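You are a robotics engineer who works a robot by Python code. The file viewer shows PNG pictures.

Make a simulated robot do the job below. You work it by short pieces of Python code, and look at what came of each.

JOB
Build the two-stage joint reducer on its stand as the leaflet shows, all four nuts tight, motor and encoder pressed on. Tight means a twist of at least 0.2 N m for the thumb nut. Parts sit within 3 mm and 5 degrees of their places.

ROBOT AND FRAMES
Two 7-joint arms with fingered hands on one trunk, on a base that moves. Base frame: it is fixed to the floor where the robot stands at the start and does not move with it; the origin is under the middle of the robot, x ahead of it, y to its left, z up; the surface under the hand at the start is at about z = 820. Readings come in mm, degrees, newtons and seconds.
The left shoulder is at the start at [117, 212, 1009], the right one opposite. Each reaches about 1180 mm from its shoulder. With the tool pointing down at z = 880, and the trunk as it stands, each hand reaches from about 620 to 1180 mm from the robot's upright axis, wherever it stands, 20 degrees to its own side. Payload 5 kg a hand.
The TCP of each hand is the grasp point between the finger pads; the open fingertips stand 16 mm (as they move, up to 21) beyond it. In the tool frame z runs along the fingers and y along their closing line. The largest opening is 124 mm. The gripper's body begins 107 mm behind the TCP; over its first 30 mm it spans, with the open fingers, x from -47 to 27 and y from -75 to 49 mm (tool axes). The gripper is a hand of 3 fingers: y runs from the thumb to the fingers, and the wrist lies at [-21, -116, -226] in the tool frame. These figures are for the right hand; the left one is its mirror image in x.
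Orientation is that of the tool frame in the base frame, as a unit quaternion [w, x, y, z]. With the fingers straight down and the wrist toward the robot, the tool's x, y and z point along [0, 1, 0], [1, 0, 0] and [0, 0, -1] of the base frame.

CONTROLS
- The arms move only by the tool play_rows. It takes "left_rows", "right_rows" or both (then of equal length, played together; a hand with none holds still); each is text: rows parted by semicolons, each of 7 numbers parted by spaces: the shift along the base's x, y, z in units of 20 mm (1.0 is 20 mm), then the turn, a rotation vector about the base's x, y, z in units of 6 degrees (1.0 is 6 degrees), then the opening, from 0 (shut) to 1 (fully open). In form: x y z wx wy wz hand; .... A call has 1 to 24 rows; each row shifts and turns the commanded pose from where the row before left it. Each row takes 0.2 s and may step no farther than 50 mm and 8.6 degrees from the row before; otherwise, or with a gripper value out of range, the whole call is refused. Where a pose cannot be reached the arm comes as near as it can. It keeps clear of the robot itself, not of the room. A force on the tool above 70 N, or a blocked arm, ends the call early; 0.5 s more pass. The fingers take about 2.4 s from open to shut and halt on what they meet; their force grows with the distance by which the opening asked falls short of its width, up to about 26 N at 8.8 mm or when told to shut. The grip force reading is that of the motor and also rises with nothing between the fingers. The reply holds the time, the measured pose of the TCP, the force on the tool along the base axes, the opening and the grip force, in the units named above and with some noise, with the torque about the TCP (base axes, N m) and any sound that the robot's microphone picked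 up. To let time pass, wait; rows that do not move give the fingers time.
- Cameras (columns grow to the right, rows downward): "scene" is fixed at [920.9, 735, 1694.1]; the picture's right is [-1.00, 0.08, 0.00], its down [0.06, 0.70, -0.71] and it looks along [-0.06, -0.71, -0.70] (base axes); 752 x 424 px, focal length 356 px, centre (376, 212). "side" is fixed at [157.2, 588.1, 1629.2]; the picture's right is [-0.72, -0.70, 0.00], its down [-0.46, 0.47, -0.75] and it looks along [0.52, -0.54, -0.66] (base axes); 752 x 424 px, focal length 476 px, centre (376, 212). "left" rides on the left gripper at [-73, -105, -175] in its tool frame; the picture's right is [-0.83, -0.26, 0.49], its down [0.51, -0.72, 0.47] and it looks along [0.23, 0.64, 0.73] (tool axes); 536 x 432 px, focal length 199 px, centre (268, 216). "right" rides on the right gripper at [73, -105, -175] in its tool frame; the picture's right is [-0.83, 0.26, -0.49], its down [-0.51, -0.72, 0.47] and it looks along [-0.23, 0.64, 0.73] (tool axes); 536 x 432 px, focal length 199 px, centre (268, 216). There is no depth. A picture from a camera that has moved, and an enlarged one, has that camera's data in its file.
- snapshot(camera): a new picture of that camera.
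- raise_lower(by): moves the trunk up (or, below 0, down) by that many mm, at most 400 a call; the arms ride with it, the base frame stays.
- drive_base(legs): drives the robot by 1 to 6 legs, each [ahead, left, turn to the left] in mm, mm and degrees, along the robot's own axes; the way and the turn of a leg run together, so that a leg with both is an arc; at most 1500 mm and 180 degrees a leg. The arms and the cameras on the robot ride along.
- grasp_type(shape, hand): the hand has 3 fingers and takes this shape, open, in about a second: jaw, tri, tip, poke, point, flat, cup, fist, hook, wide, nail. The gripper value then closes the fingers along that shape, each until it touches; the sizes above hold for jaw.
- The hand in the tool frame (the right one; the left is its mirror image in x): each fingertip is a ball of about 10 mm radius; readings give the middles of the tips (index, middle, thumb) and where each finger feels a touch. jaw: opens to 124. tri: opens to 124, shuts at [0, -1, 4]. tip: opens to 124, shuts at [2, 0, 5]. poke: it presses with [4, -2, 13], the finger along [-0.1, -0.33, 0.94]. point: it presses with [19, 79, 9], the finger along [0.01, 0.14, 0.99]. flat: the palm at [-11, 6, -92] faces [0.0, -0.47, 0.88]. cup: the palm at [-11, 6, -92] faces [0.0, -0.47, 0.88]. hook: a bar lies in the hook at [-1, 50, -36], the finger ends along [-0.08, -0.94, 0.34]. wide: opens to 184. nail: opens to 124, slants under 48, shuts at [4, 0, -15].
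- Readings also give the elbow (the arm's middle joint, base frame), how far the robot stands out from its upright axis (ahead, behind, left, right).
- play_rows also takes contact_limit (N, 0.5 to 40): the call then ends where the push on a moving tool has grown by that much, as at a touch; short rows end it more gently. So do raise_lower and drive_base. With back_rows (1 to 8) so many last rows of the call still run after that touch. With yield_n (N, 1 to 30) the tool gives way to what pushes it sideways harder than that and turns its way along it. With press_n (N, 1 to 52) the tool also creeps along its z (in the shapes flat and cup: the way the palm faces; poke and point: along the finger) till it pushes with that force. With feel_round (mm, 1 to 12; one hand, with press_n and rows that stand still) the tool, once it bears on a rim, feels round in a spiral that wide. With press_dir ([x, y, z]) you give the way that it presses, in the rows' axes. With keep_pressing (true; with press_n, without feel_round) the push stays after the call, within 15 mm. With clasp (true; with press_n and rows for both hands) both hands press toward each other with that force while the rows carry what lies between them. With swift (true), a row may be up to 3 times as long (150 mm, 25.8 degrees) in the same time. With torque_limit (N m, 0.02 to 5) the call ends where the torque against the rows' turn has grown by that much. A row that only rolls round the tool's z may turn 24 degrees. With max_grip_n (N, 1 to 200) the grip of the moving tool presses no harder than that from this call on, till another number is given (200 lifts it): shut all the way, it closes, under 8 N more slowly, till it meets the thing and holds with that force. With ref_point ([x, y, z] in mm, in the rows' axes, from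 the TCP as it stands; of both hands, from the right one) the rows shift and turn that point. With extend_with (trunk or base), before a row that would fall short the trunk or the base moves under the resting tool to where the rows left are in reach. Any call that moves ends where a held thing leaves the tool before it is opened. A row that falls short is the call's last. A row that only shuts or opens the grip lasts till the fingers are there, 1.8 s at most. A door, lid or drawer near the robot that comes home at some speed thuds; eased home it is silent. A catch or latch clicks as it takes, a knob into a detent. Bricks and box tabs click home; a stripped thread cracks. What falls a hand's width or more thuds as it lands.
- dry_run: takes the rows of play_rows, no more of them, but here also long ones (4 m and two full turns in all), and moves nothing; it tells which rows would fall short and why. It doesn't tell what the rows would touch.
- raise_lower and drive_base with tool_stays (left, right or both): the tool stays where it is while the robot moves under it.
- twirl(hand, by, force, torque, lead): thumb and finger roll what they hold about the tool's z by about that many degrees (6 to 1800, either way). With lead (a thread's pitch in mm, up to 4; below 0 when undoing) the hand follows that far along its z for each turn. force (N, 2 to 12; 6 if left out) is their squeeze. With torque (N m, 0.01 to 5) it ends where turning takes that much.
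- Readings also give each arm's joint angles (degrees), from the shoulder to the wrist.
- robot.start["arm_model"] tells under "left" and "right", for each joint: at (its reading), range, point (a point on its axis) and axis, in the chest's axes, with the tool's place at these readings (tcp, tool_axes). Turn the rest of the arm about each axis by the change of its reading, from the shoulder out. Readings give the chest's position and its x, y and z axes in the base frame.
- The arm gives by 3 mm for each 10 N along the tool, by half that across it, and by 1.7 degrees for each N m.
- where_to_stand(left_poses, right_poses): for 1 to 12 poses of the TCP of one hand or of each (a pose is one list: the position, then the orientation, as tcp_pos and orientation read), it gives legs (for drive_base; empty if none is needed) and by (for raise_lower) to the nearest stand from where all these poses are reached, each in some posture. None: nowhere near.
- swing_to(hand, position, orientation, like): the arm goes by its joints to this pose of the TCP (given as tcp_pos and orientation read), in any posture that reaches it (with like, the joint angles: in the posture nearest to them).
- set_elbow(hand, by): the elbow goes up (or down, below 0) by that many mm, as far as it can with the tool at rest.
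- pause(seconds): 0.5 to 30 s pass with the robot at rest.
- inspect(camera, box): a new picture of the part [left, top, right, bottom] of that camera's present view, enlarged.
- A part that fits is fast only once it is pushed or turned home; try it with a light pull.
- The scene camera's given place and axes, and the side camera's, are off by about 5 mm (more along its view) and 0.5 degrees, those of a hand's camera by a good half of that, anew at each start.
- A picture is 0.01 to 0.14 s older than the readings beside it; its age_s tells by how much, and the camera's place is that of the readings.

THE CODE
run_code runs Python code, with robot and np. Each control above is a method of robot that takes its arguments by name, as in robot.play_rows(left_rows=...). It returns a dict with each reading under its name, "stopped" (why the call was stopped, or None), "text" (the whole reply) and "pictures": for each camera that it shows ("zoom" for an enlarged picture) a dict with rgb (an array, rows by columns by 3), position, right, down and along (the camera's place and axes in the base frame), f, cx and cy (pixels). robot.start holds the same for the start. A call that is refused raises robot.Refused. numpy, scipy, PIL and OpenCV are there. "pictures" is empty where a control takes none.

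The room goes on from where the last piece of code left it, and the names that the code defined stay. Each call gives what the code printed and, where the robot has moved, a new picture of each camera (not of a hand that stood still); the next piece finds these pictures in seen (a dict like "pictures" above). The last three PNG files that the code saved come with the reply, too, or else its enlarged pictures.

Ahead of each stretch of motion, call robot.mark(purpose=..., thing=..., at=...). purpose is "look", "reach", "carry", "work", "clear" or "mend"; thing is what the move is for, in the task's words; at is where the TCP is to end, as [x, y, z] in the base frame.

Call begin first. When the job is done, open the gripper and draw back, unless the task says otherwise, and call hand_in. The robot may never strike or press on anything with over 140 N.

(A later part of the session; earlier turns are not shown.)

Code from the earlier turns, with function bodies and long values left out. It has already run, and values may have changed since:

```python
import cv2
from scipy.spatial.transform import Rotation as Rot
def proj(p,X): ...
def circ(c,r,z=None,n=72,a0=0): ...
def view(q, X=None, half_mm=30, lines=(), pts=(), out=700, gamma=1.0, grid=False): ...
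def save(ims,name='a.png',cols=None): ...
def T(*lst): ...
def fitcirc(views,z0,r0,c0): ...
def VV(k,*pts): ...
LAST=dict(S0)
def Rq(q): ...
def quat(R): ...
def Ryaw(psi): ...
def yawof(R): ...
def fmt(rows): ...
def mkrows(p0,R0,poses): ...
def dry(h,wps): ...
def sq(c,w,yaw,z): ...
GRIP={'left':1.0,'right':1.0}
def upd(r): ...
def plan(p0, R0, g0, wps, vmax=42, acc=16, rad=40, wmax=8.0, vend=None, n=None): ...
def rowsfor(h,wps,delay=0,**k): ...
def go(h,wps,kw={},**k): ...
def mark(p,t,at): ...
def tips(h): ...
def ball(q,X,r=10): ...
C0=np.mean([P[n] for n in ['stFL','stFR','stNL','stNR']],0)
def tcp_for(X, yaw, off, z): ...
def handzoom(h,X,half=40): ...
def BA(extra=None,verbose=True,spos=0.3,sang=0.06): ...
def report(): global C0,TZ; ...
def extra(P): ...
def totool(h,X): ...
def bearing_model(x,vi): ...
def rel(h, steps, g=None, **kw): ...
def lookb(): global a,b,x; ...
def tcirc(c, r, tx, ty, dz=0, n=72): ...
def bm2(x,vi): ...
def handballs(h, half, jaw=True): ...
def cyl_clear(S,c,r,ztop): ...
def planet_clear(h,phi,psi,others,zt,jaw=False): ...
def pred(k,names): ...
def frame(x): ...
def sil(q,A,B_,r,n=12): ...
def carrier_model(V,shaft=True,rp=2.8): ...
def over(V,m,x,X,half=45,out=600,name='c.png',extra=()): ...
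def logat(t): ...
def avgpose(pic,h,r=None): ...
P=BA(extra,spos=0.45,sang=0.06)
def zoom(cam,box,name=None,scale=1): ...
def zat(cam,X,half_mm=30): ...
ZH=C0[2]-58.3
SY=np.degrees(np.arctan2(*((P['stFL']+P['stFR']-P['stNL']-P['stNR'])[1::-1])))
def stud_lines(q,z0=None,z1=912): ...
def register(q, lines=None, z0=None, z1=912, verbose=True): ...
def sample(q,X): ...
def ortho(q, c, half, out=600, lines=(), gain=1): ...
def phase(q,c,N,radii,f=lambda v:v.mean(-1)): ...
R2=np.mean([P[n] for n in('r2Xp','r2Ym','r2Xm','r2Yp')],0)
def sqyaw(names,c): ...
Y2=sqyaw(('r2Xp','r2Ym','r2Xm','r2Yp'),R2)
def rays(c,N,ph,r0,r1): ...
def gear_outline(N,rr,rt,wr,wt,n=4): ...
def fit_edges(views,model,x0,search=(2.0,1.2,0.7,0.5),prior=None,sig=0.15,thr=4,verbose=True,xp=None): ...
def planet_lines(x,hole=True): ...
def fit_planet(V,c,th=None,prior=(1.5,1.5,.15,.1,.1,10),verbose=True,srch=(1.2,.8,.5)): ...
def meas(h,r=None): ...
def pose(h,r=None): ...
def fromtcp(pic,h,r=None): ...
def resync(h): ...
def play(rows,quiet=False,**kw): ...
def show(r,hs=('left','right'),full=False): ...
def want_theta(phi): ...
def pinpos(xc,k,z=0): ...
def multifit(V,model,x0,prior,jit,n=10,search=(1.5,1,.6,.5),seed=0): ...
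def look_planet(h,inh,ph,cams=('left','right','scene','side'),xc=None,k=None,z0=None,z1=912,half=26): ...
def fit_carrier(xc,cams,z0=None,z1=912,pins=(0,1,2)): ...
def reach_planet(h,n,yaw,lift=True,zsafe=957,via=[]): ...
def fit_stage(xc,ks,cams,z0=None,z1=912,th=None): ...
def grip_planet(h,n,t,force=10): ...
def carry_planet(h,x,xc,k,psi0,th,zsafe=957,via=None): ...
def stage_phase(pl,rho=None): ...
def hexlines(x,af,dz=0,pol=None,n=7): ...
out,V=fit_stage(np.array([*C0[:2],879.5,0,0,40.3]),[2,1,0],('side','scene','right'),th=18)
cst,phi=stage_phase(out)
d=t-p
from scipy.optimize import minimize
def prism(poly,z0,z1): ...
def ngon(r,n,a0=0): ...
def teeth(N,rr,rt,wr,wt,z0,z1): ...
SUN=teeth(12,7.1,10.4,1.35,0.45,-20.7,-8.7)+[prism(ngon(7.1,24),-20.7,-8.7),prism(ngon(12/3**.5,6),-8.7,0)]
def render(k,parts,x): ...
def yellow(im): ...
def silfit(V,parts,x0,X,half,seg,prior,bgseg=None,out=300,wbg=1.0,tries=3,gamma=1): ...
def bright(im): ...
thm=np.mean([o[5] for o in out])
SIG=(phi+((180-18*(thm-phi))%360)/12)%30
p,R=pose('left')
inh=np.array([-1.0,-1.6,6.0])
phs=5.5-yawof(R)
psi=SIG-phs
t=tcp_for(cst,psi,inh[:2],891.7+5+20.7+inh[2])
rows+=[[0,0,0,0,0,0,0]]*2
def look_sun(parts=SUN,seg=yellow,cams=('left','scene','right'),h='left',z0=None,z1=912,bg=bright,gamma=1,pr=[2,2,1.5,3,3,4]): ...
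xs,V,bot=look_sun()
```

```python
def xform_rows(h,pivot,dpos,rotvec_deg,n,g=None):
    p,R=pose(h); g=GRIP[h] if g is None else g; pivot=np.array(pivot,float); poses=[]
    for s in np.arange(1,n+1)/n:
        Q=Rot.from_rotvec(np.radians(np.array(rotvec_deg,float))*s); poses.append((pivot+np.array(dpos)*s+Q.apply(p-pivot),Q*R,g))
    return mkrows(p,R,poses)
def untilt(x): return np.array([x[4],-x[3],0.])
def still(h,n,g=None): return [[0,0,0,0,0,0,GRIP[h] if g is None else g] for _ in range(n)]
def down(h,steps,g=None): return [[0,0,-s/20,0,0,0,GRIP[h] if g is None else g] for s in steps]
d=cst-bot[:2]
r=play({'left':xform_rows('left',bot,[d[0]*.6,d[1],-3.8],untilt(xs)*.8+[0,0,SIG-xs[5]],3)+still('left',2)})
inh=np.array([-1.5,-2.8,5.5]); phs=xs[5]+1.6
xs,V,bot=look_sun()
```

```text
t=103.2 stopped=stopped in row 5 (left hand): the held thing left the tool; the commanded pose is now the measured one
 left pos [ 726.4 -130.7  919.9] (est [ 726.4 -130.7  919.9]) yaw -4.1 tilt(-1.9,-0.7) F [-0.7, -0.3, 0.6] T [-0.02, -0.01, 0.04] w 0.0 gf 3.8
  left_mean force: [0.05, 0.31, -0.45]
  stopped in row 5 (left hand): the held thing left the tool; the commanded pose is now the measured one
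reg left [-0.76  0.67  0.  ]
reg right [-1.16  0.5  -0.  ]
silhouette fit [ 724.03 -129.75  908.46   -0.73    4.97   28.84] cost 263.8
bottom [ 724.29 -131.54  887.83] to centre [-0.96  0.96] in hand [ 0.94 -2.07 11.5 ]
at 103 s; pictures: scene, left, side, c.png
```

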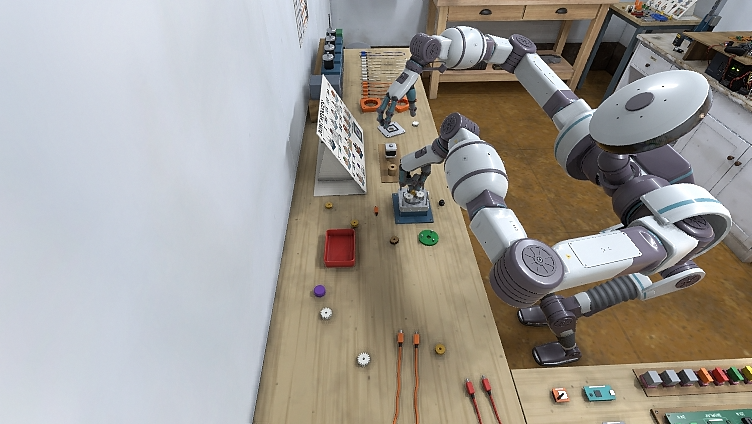

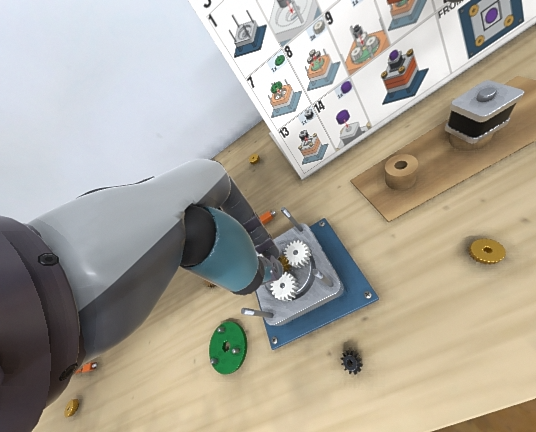

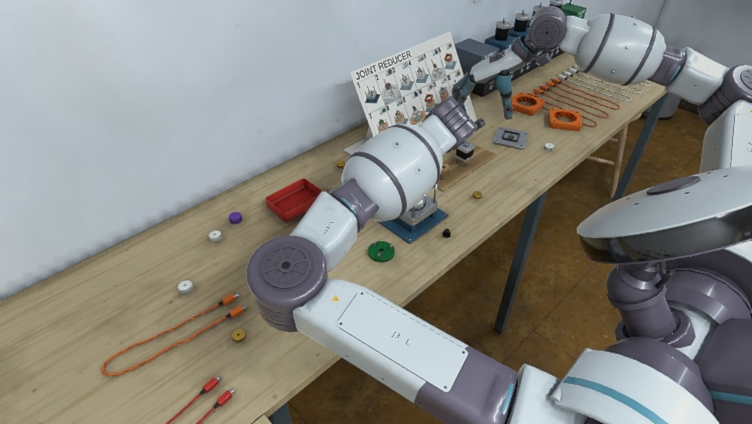

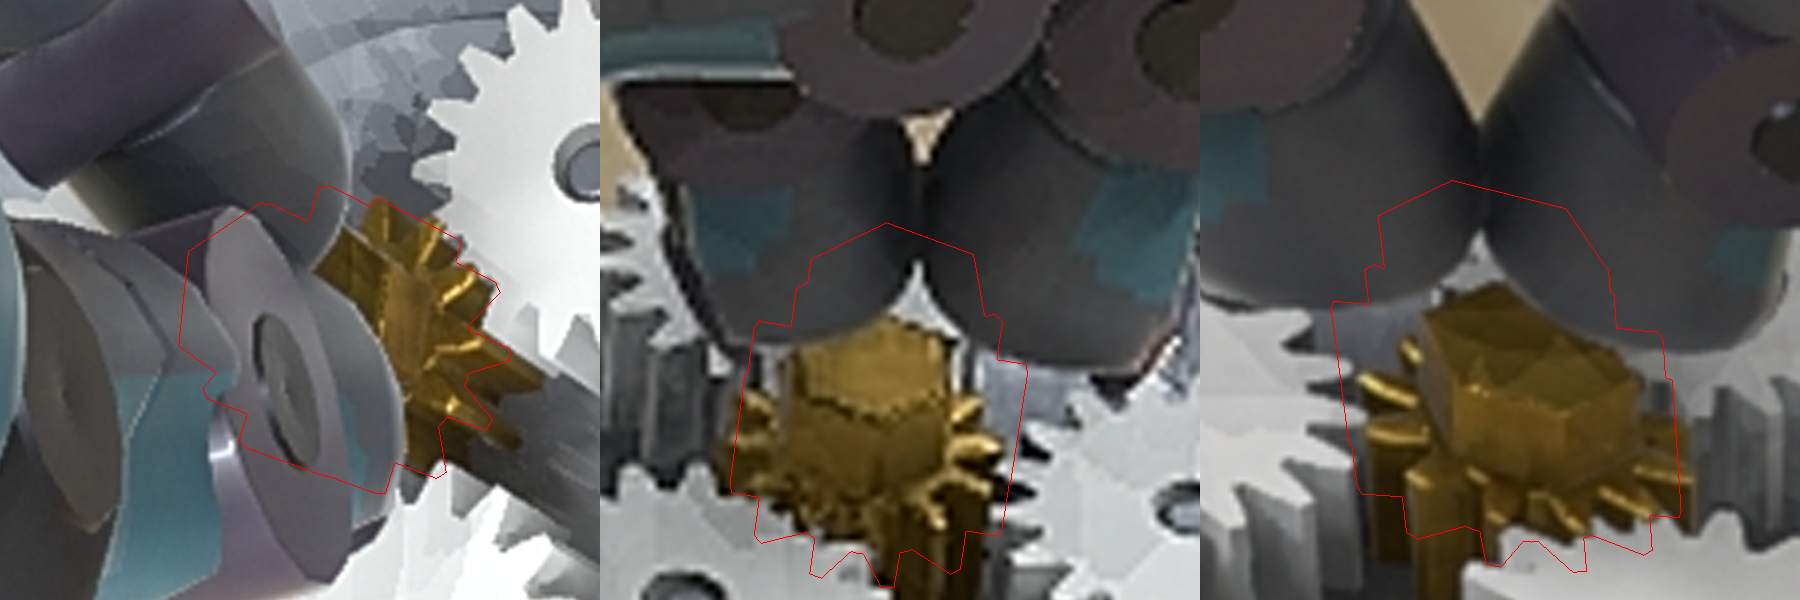

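```python
X=np.array([*cst,900.2])
V=[register(zat(c_,X,62)) if c_ in('left','right') else zat(c_,X-[0,0,5],30) for c_ in('left','scene','right')]
xs=silfit(V,SUN,[*X,0,0,28],X-[0,0,7],22,yellow,[1.5,1.5,1.5,3,3,4],None)
```

```text
reg left [-0.76  0.67  0.  ]
reg right [-1.17  0.53 -0.  ]
silhouette fit [ 725.18 -130.92  900.68   -1.02   -0.04   25.28] cost 95.4
at 103 s; pictures: c.png
```

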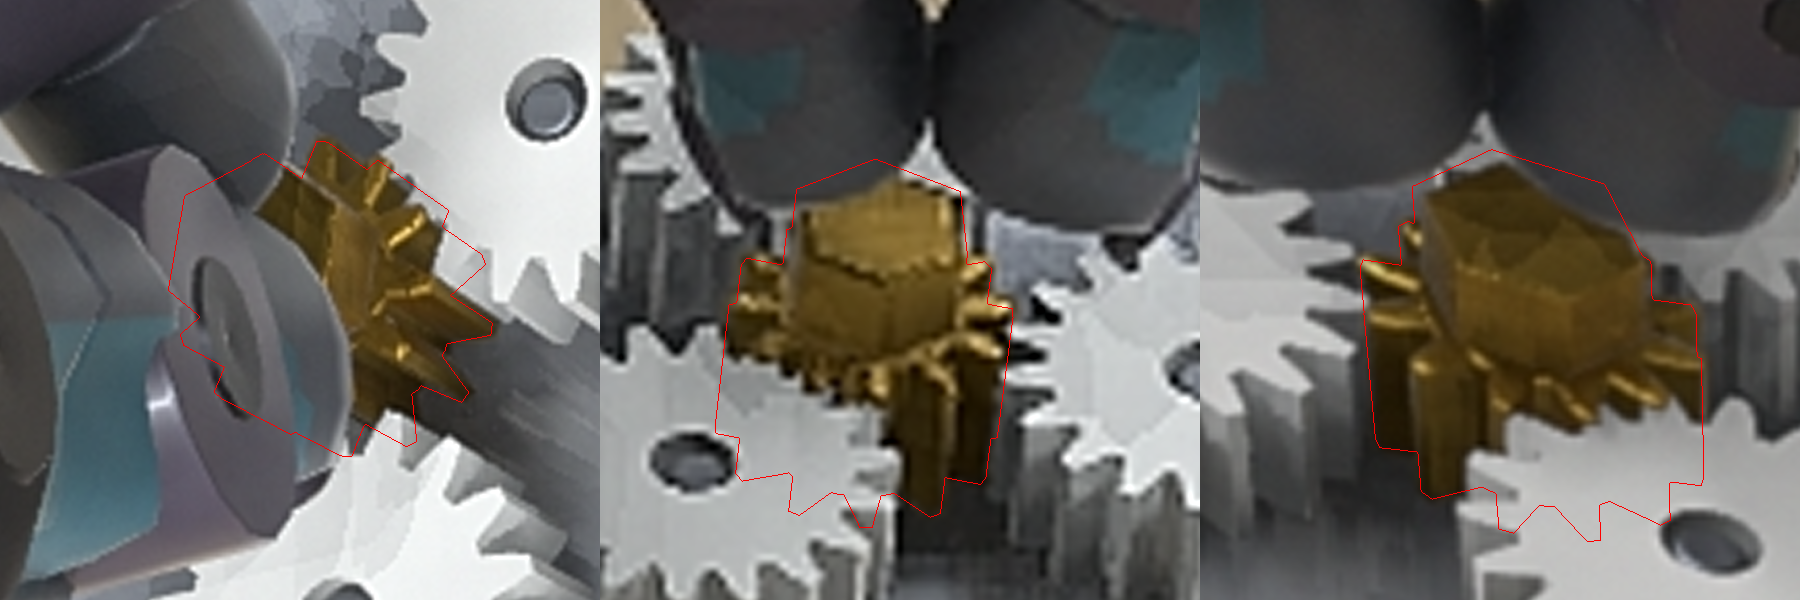

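```python
resync('left'); GRIP['left']=0.0
p,R=pose('left')
rl=rowsfor('left',[([p[0],p[1],968],-4,0.1),([722,40,972],-30,0.6),([725,200,935],-45,1.0)],rad=30)
tr=tcp_for(R2,Y2,(-3,0),872)
rr=rowsfor('right',[([tr[0]+5,tr[1]+40,935],Y2,0.9),(tr,Y2,0.9)],rad=50,vend=5,acc=14)
mark('reach','ring gear',[tr[0],tr[1],838.5])
r=play({'left':rl,'right':rr})
out,V=fit_stage(np.array([*C0[:2],879.5,0,0,40.3]),[2,1,0],('side','scene','left'),th=18); cst,phi=stage_phase(out)
xs=silfit(V,SUN,xs,X-[0,0,7],26,yellow,[1.5,1.5,1.5,2,2,4],None)
save([ortho(k,np.array([*C0[:2],891.7]),40,600) for k in V],'b.png')
q=zat('right',R2,70); save([view(q,R2,75,[sq(R2,96,Y2,R2[2])]+[ball(q,t_) for t_ in tips('right')],out=800)],'a.png')
```

```text
t=106.5 stopped=None
 left pos [723.6 202.1 935.6] (est [724.51 200.73 935.21]) yaw -45.1 tilt(0.3,-0.0) F [0.3, -0.4, -0.5] T [-0.03, -0.01, -0.03] w 79.7 gf 0.0
 right pos [ 668.8 -839.6  872.7] (est [ 668.62 -840.75  872.25]) yaw 31.1 tilt(-0.1,-0.1) F [0.4, -0.1, -1.0] T [-0.03, 0.03, -0.02] w 112.2 gf 0.1
fit [ 727.21 -153.41  891.59   -0.37    0.94   19.38] inliers 269
fit [ 701.63 -122.81  891.97   -0.      0.67   17.36] inliers 243
fit [ 740.57 -116.12  891.71    0.02    0.66   17.54] inliers 315
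centre [ 723.14 -130.78] phi 39.98222716170243 theta [np.float64(19.375857253620218), np.float64(17.362102641629996), np.float64(17.539022678855297)] error to ring mesh [ 1.2 -0.8 -0.6]
silhouette fit [ 724.7  -131.15  900.7    -1.58    1.97   24.3 ] cost 87.4
at 107 s; pictures: scene, right, left, side, c.png, b.png, a.png
```

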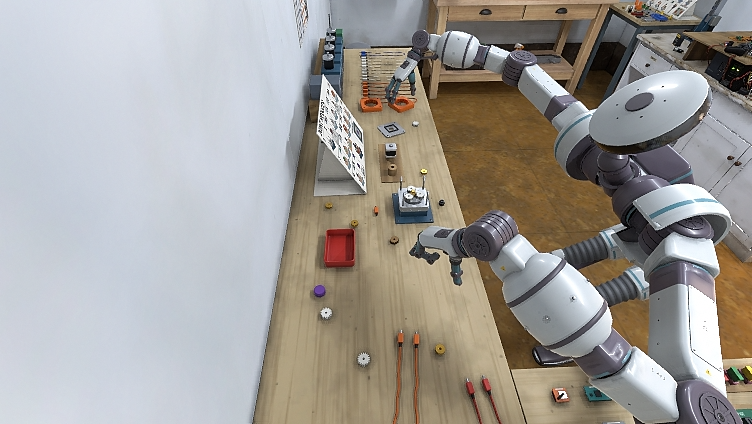

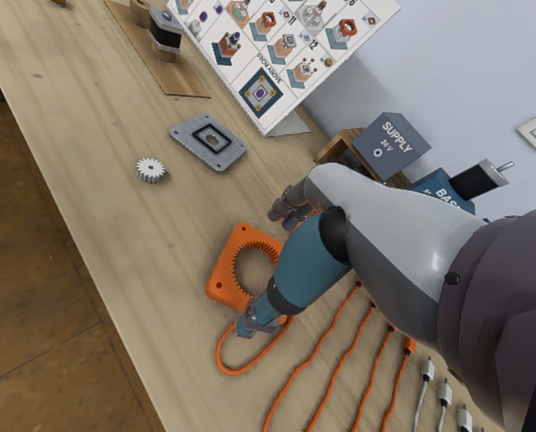

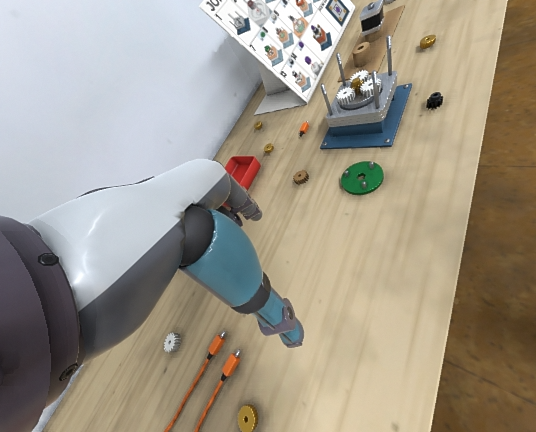

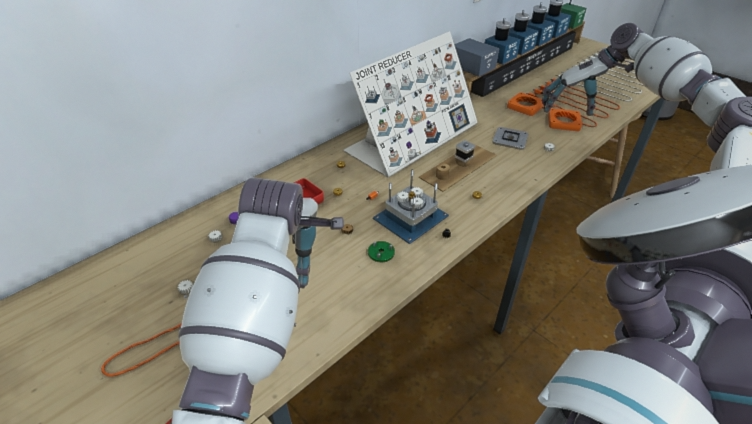

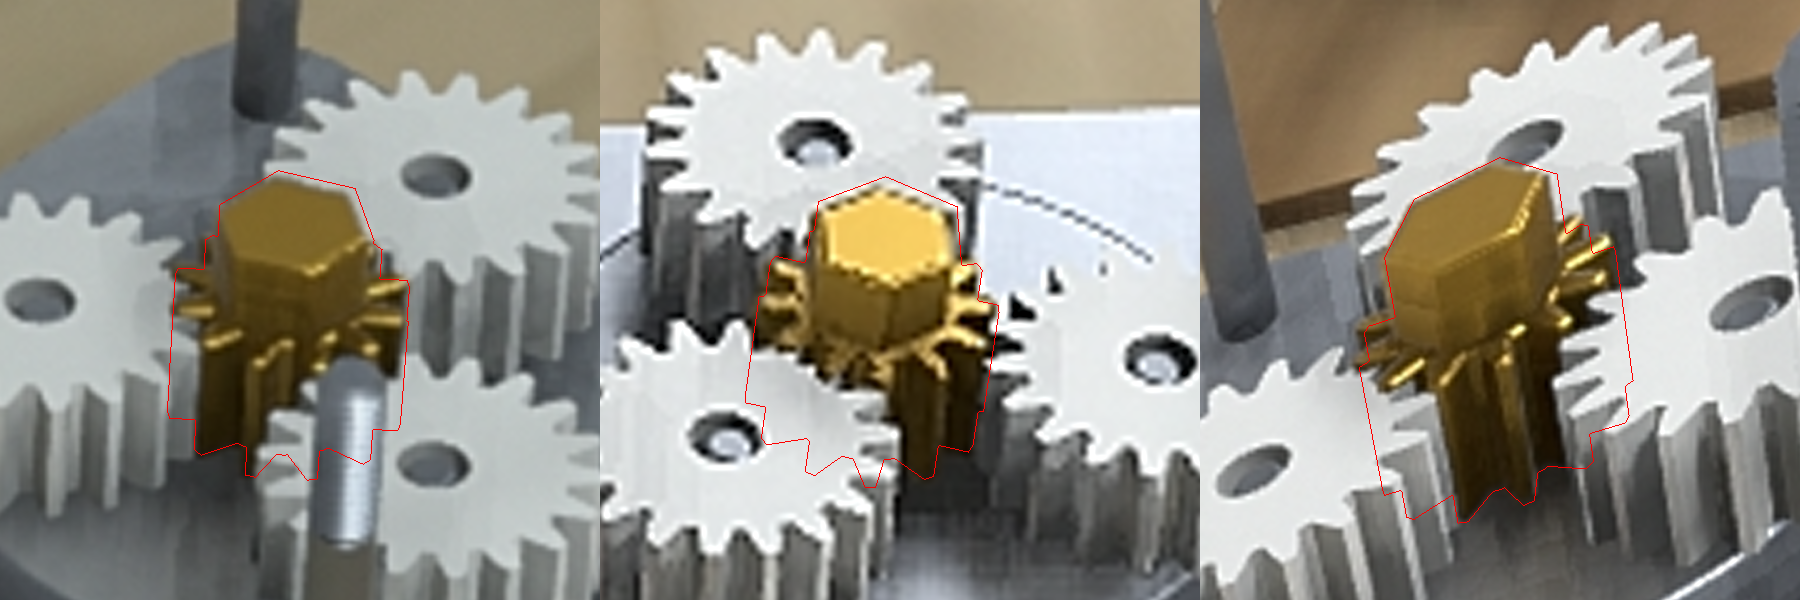

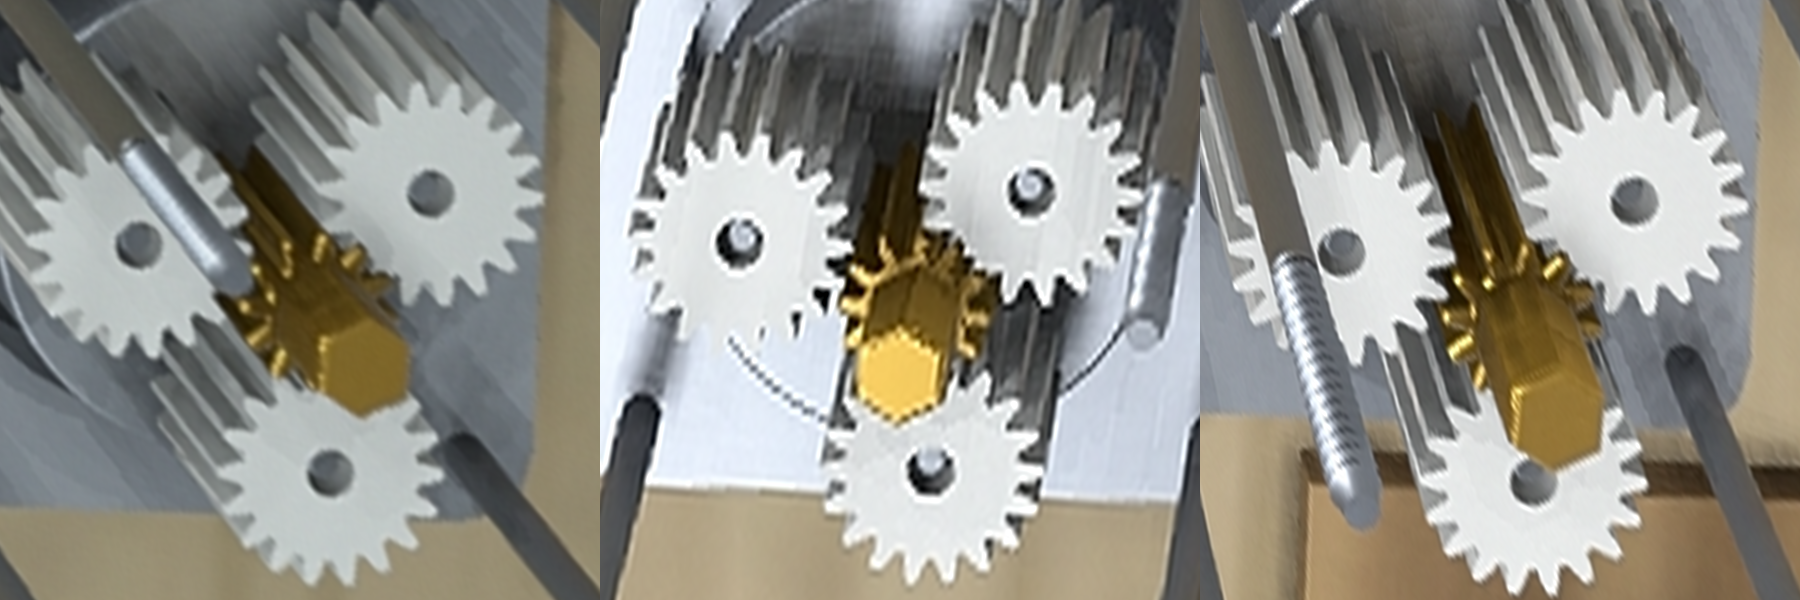

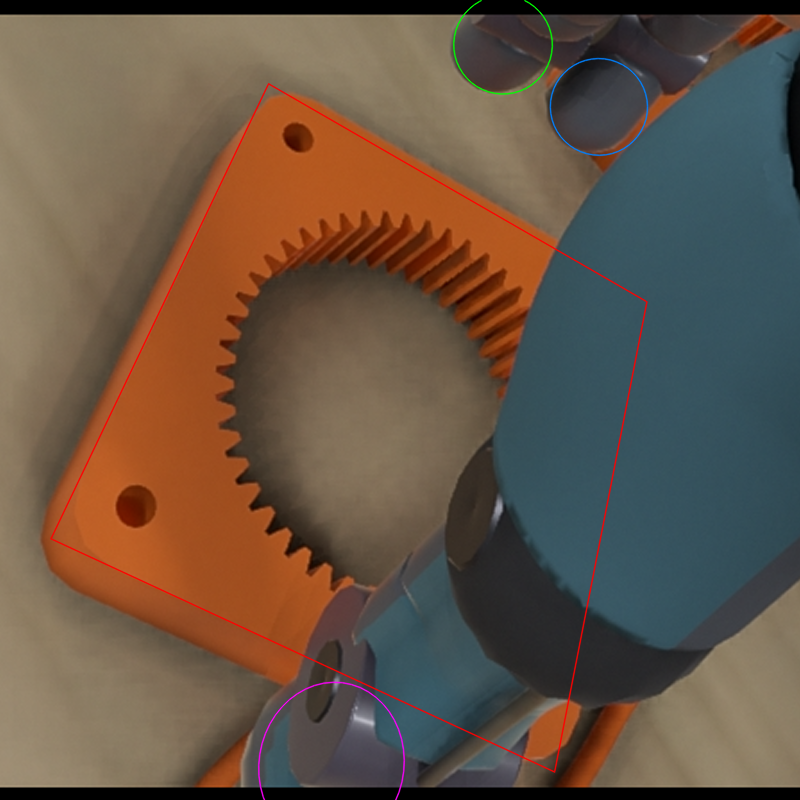

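```python
HO=[circ([sx*39,sy*39,0],3.3,n=24) for sx,sy in((1,1),(-1,1),(-1,-1),(1,-1))]
def edges_sq(w,span=38,n=20,z=0):
    t=np.linspace(-span,span,n); L=[]
    for k in range(4):
        a=k*np.pi/2; Rm=np.array([[np.cos(a),-np.sin(a)],[np.sin(a),np.cos(a)]]); L.append(np.c_[np.stack([np.full(n,w),t],1)@Rm.T,np.full(n,z)])
    return L
def ring_lines(x,w=48.9,holes=True):
    Rm=frame(x).as_matrix(); c=np.array(x[:3])
    return [(c+l@Rm.T,None) for l in (HO if holes else [])+edges_sq(w)]
V=[zat(c_,R2,70) for c_ in('side','scene')]
x=fit_edges(V,lambda x,i:ring_lines(x,x[6]),[*R2,0,0,Y2,48.5],search=(1.5,1,.6,.5)); RW=x[6]; xr=x[:6]
x=fit_edges([q],lambda x,i:ring_lines(x,RW),xr,search=(2,1.5,1,.6,.5),prior=[2,2,.1,.1,.1,1])
tr=tcp_for((x[:2]+xr[:2])/2,Y2,(-3,0),838.5)
r=go('right',[(tr,Y2,0.89)],vmax=14,acc=6,vend=3)
r=rel('right',[(0,0,0,0,0.8),(0,0,0,0,0),(0,0,0,0,0)],max_grip_n=18)
```

```text
edge fit [ 669.86 -843.61  840.84    0.     -0.03   31.26   49.03] n 326 inliers 255
edge fit [ 671.57 -844.35  840.87   -0.08   -0.12   31.3 ] n 104 inliers 99
t=108.4 stopped=None
 right pos [ 667.8 -841.4  836.8] (est [ 668.68 -841.41  837.9 ]) yaw 31.0 tilt(-0.1,-0.1) F [1.0, -0.3, 0.9] T [-0.05, 0.01, -0.02] w 111.0 gf 0.1
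t=110.0 stopped=None
 right pos [ 668.  -841.4  836.9] (est [ 668.45 -841.41  837.55]) yaw 31.1 tilt(-0.1,-0.1) F [0.3, -0.4, 0.0] T [0.01, -0.05, 0.0] w 97.4 gf 17.8
  right_mean force: [-0.15, 0.03, 0.13]
  right_touch: [[9.2, 49.7, 6.3], [-15.2, 50.6, 5.0], [-0.6, -48.1, 5.0]]
at 110 s; pictures: scene, right, left, side, 275_zoom.png, 276_zoom.png
```

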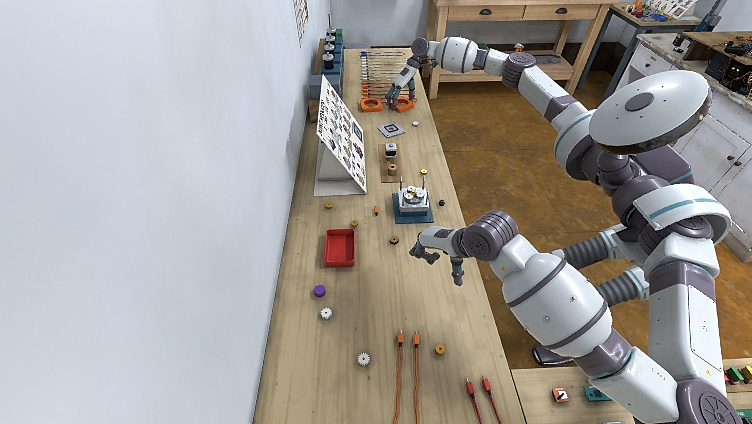

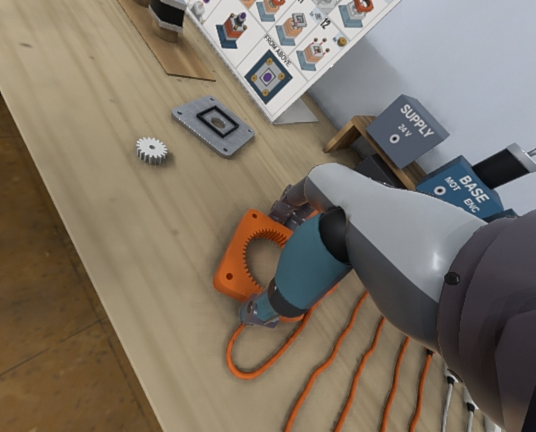

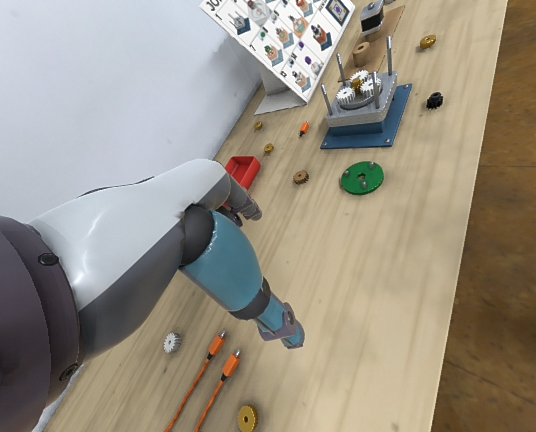

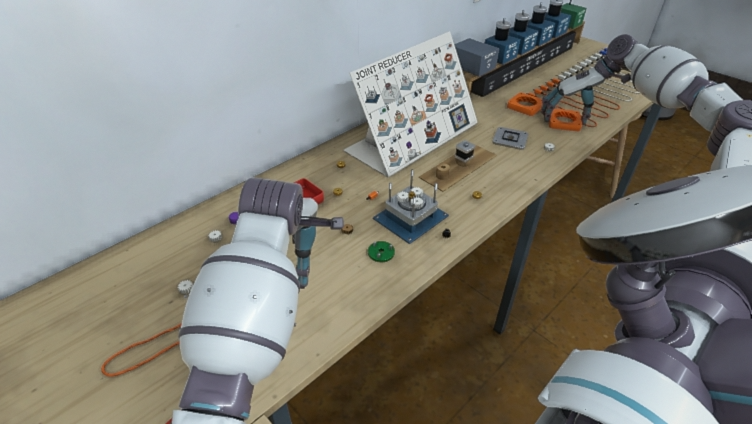

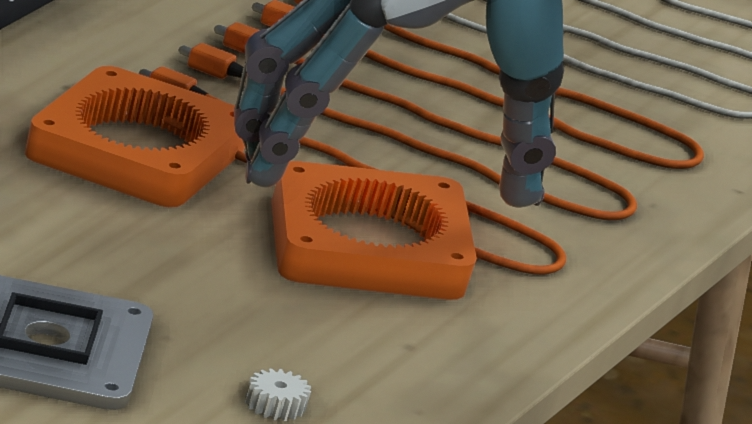

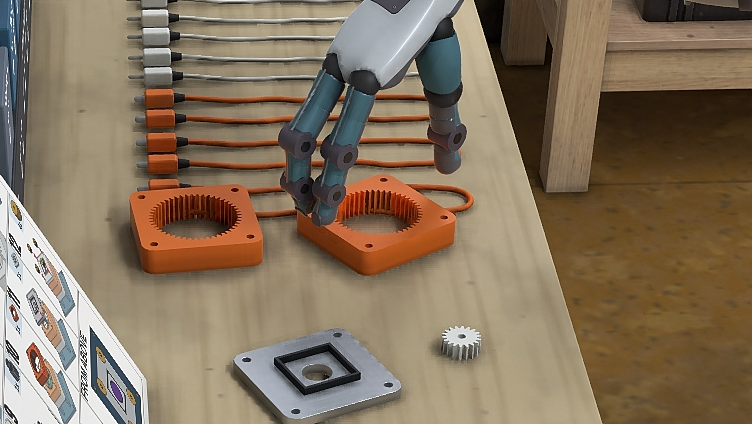

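```python
inh=totool('right',xr[:3]); phr=xr[5]-yawof(pose('right')[1]); print(inh,phr)
p,R=pose('right'); psi=SY-phr
t=tcp_for(C0,psi,inh[:2],930+6+21+inh[2])
mark('carry','ring gear',[t[0],t[1],ZH+21+inh[2]])
rows=rowsfor('right',[(p+[0,0,45],None),([690,-620,965],20),([t[0],t[1]-40,985],psi),([t[0],t[1],980],psi),(t,psi)],rad=40,vend=3,vmax=42,acc=12)+still('right',2)
r=play({'right':rows}); print(t)
def look_sq(h,inh,ph,lines,cams=('side','scene','left','right'),z0=None,z1=912,half=72,thick=21):
    p,R=meas(h); X=p+R.apply(inh)
    V=[register(zat(c_,X-[0,0,20],85),z0=z0,z1=z1) if c_ in('left','right') else zat(c_,X-[0,0,10],70) for c_ in cams]
    x=multifit(V,lambda x,i:lines(x),[*X,0,0,ph+yawof(R)],(3,3,3,3,3,3),np.array([1,1,1,.5,.5,.5]),n=4,search=(2.5,1.5,1,.6,.5))
    bot=x[:3]+frame(x).apply([0,0,-thick]); print('bottom',bot,'to axis',C0[:2]-bot[:2],'dyaw',SY-x[5],'in hand',totool(h,x[:3]))
    over(V,lambda x,i:lines(x)+stud_lines(V[i],z0,928),x,X-[0,0,15],half); return x,V,bot
x,V,bot=look_sq('right',inh,phr,lambda x:ring_lines(x,49))
```

```text
[-2.62  0.07 -3.29] 0.17491832150895448
t=116.2 stopped=None
 right pos [ 725.2 -127.3  955.7] (est [ 724.34 -127.46  954.82]) yaw -2.1 tilt(-0.1,0.1) F [0.5, -0.2, -1.9] T [-0.01, -0.02, 0.03] w 97.4 gf 17.9
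  right_mean force: [-0.68, 0.08, -0.97]
  right_touch: [[7.9, 49.9, 6.1], [-15.8, 49.9, 4.9], [-1.0, -48.2, 4.1]]
[ 723.12 -127.68  953.71]
reg left [-0.24  0.1   0.  ]
reg right [-0.22 -0.45  0.  ]
fit [ 724.86 -131.97  959.72    0.13   -0.48   -1.71] inliers 355
bottom [ 724.81 -131.8   938.72] to axis [-1.72  1.49] dyaw -0.24308915872923786 in hand [-4.49  0.67 -4.91]
at 117 s; pictures: scene, right, side, c.png
```

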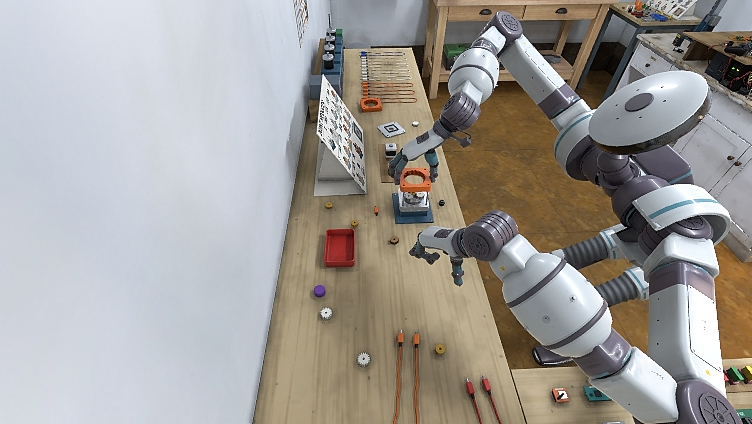

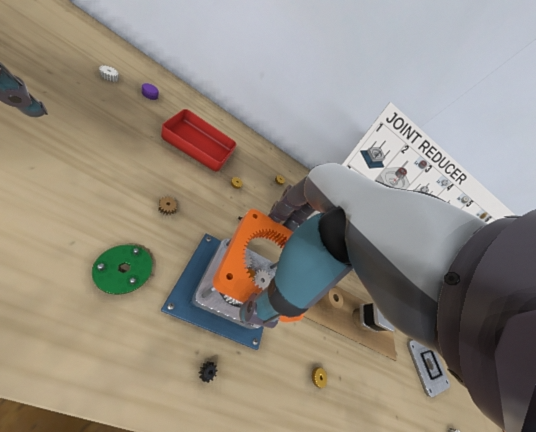

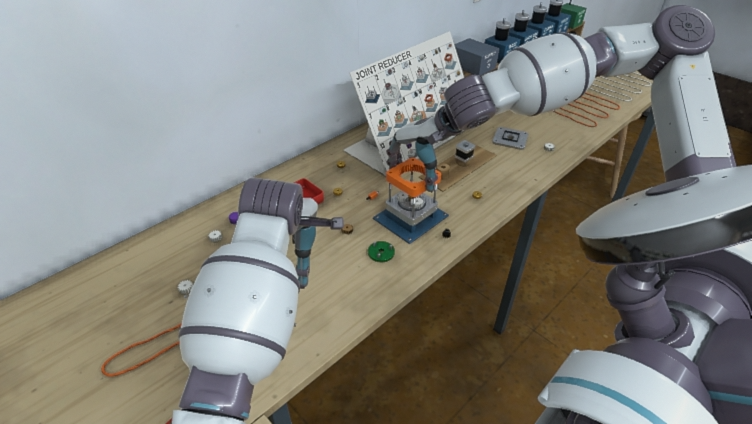

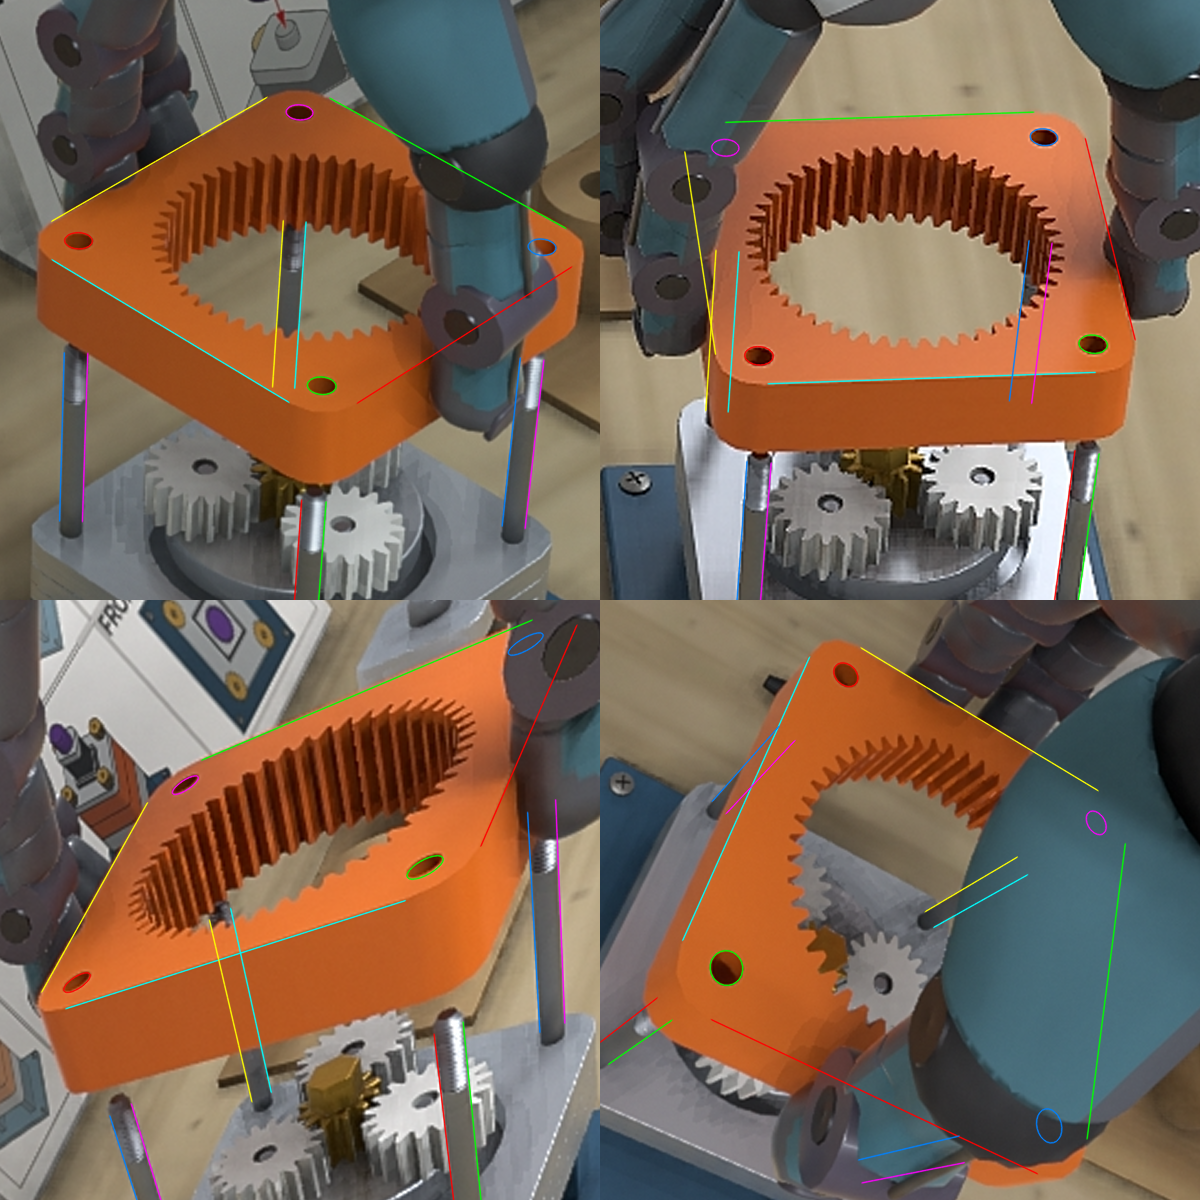

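```python
d=C0[:2]-bot[:2]; inh=totool('right',x[:3])+[0,0,1]; phr=x[5]-yawof(pose('right')[1])
r=play({'right':xform_rows('right',bot,[d[0]+.5,d[1],-5.5],untilt(x)*.8+[0,0,SY-x[5]],3)+still('right',1)})
x,V,bot=look_sq('right',inh,phr,lambda x:ring_lines(x,49),cams=('side','scene','left'))
```

```text
t=120.6 stopped=None
 right pos [ 723.5 -125.4  949.5] (est [ 723.25 -125.7   949.36]) yaw -2.1 tilt(0.4,-0.6) F [-0.1, 0.6, -0.8] T [0.04, -0.01, -0.01] w 97.3 gf 18.0
  right_touch: [[7.6, 50.2, 6.4], [-15.7, 49.4, 4.9], [0.7, -47.6, 4.7]]
reg left [-0.29  0.07  0.  ]
fit [ 722.36 -129.99  954.2    -0.43   -0.09   -2.15] inliers 276
bottom [ 722.52 -129.95  933.2 ] to axis [ 0.57 -0.35] dyaw 0.20243021202501654 in hand [-4.36 -0.7  -4.81]
at 122 s; pictures: scene, right, side, c.png
```

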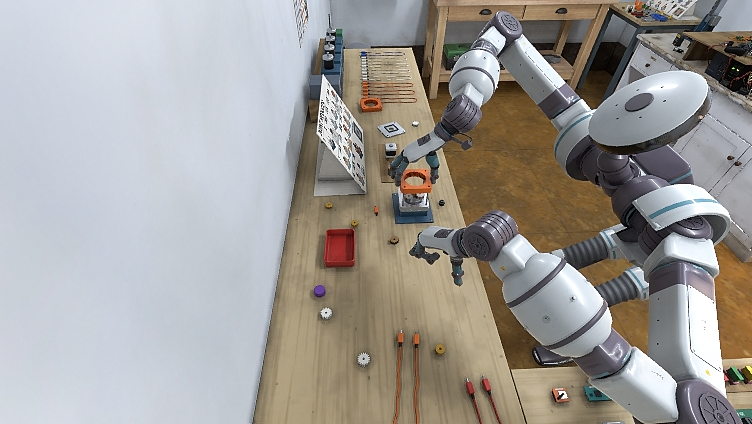

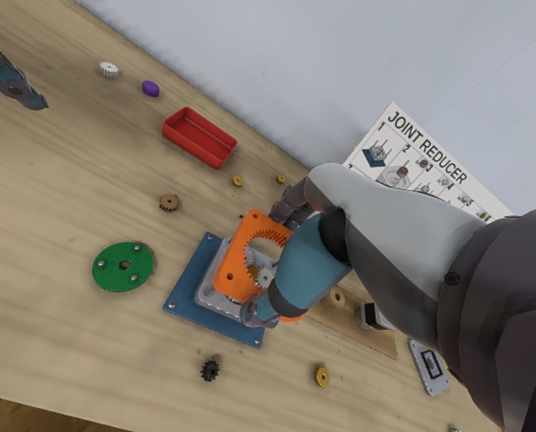

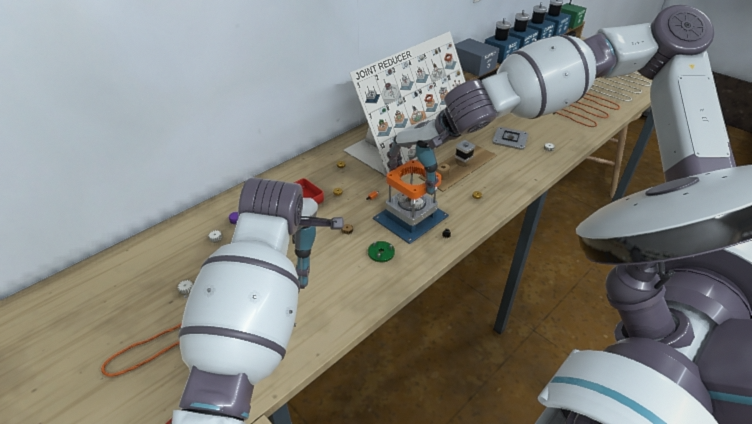

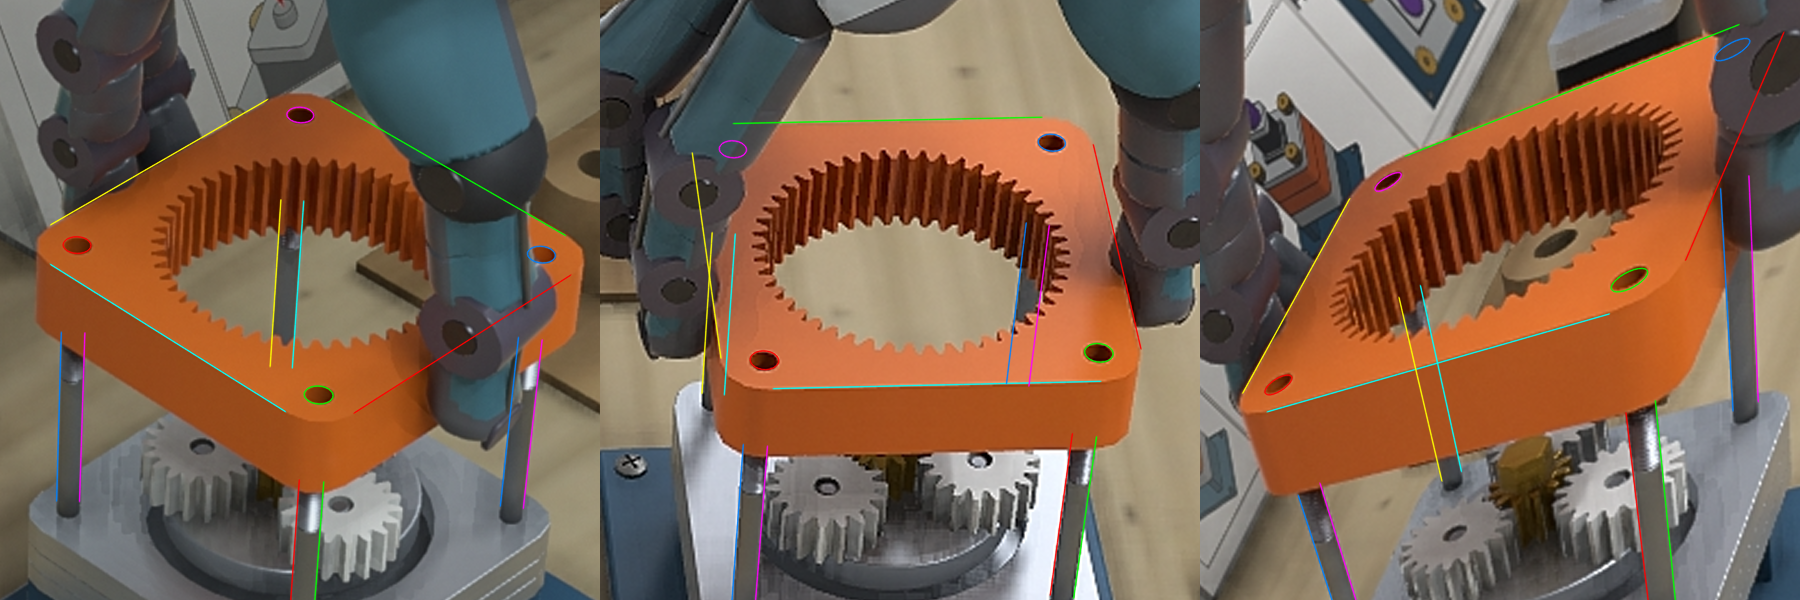

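```python
st=[1.2]*4+[2,3]+[4.6]*6+[2,2]+[4,4,4,3,2,1.5,1,1]
print(sum(st)+1.5,len(st)+1)
r=play({'right':[[0.4/20,-0.2/20,-1.5/20,0,0,0.15/6,0]]+down('right',st)},contact_limit=8)
x,V,bot=look_sq('right',inh,phr,lambda x:ring_lines(x,49),cams=('side','scene','left'),z0=896,z1=913)
```

```text
63.4 23
t=128.3 stopped=None
 right pos [ 722.  -126.7  889.4] (est [ 723.07 -126.18  887.16]) yaw -2.1 tilt(0.4,-0.6) F [3.2, -0.8, 6.8] T [0.02, 0.09, 0.02] w 96.7 gf 18.2
  right_touch: [[8.6, 49.5, 5.7], [-16.2, 49.9, 5.0], [-0.3, -48.0, 3.7]]
reg left [-0.25 -0.16  0.  ]
fit [ 722.6  -130.5   893.01   -0.24   -0.03   -1.92] inliers 227
bottom [ 722.69 -130.49  872.01] to axis [0.4  0.19] dyaw -0.03404580340679342 in hand [-4.39 -0.28 -5.81]
at 129 s; pictures: scene, right, side, c.png
```

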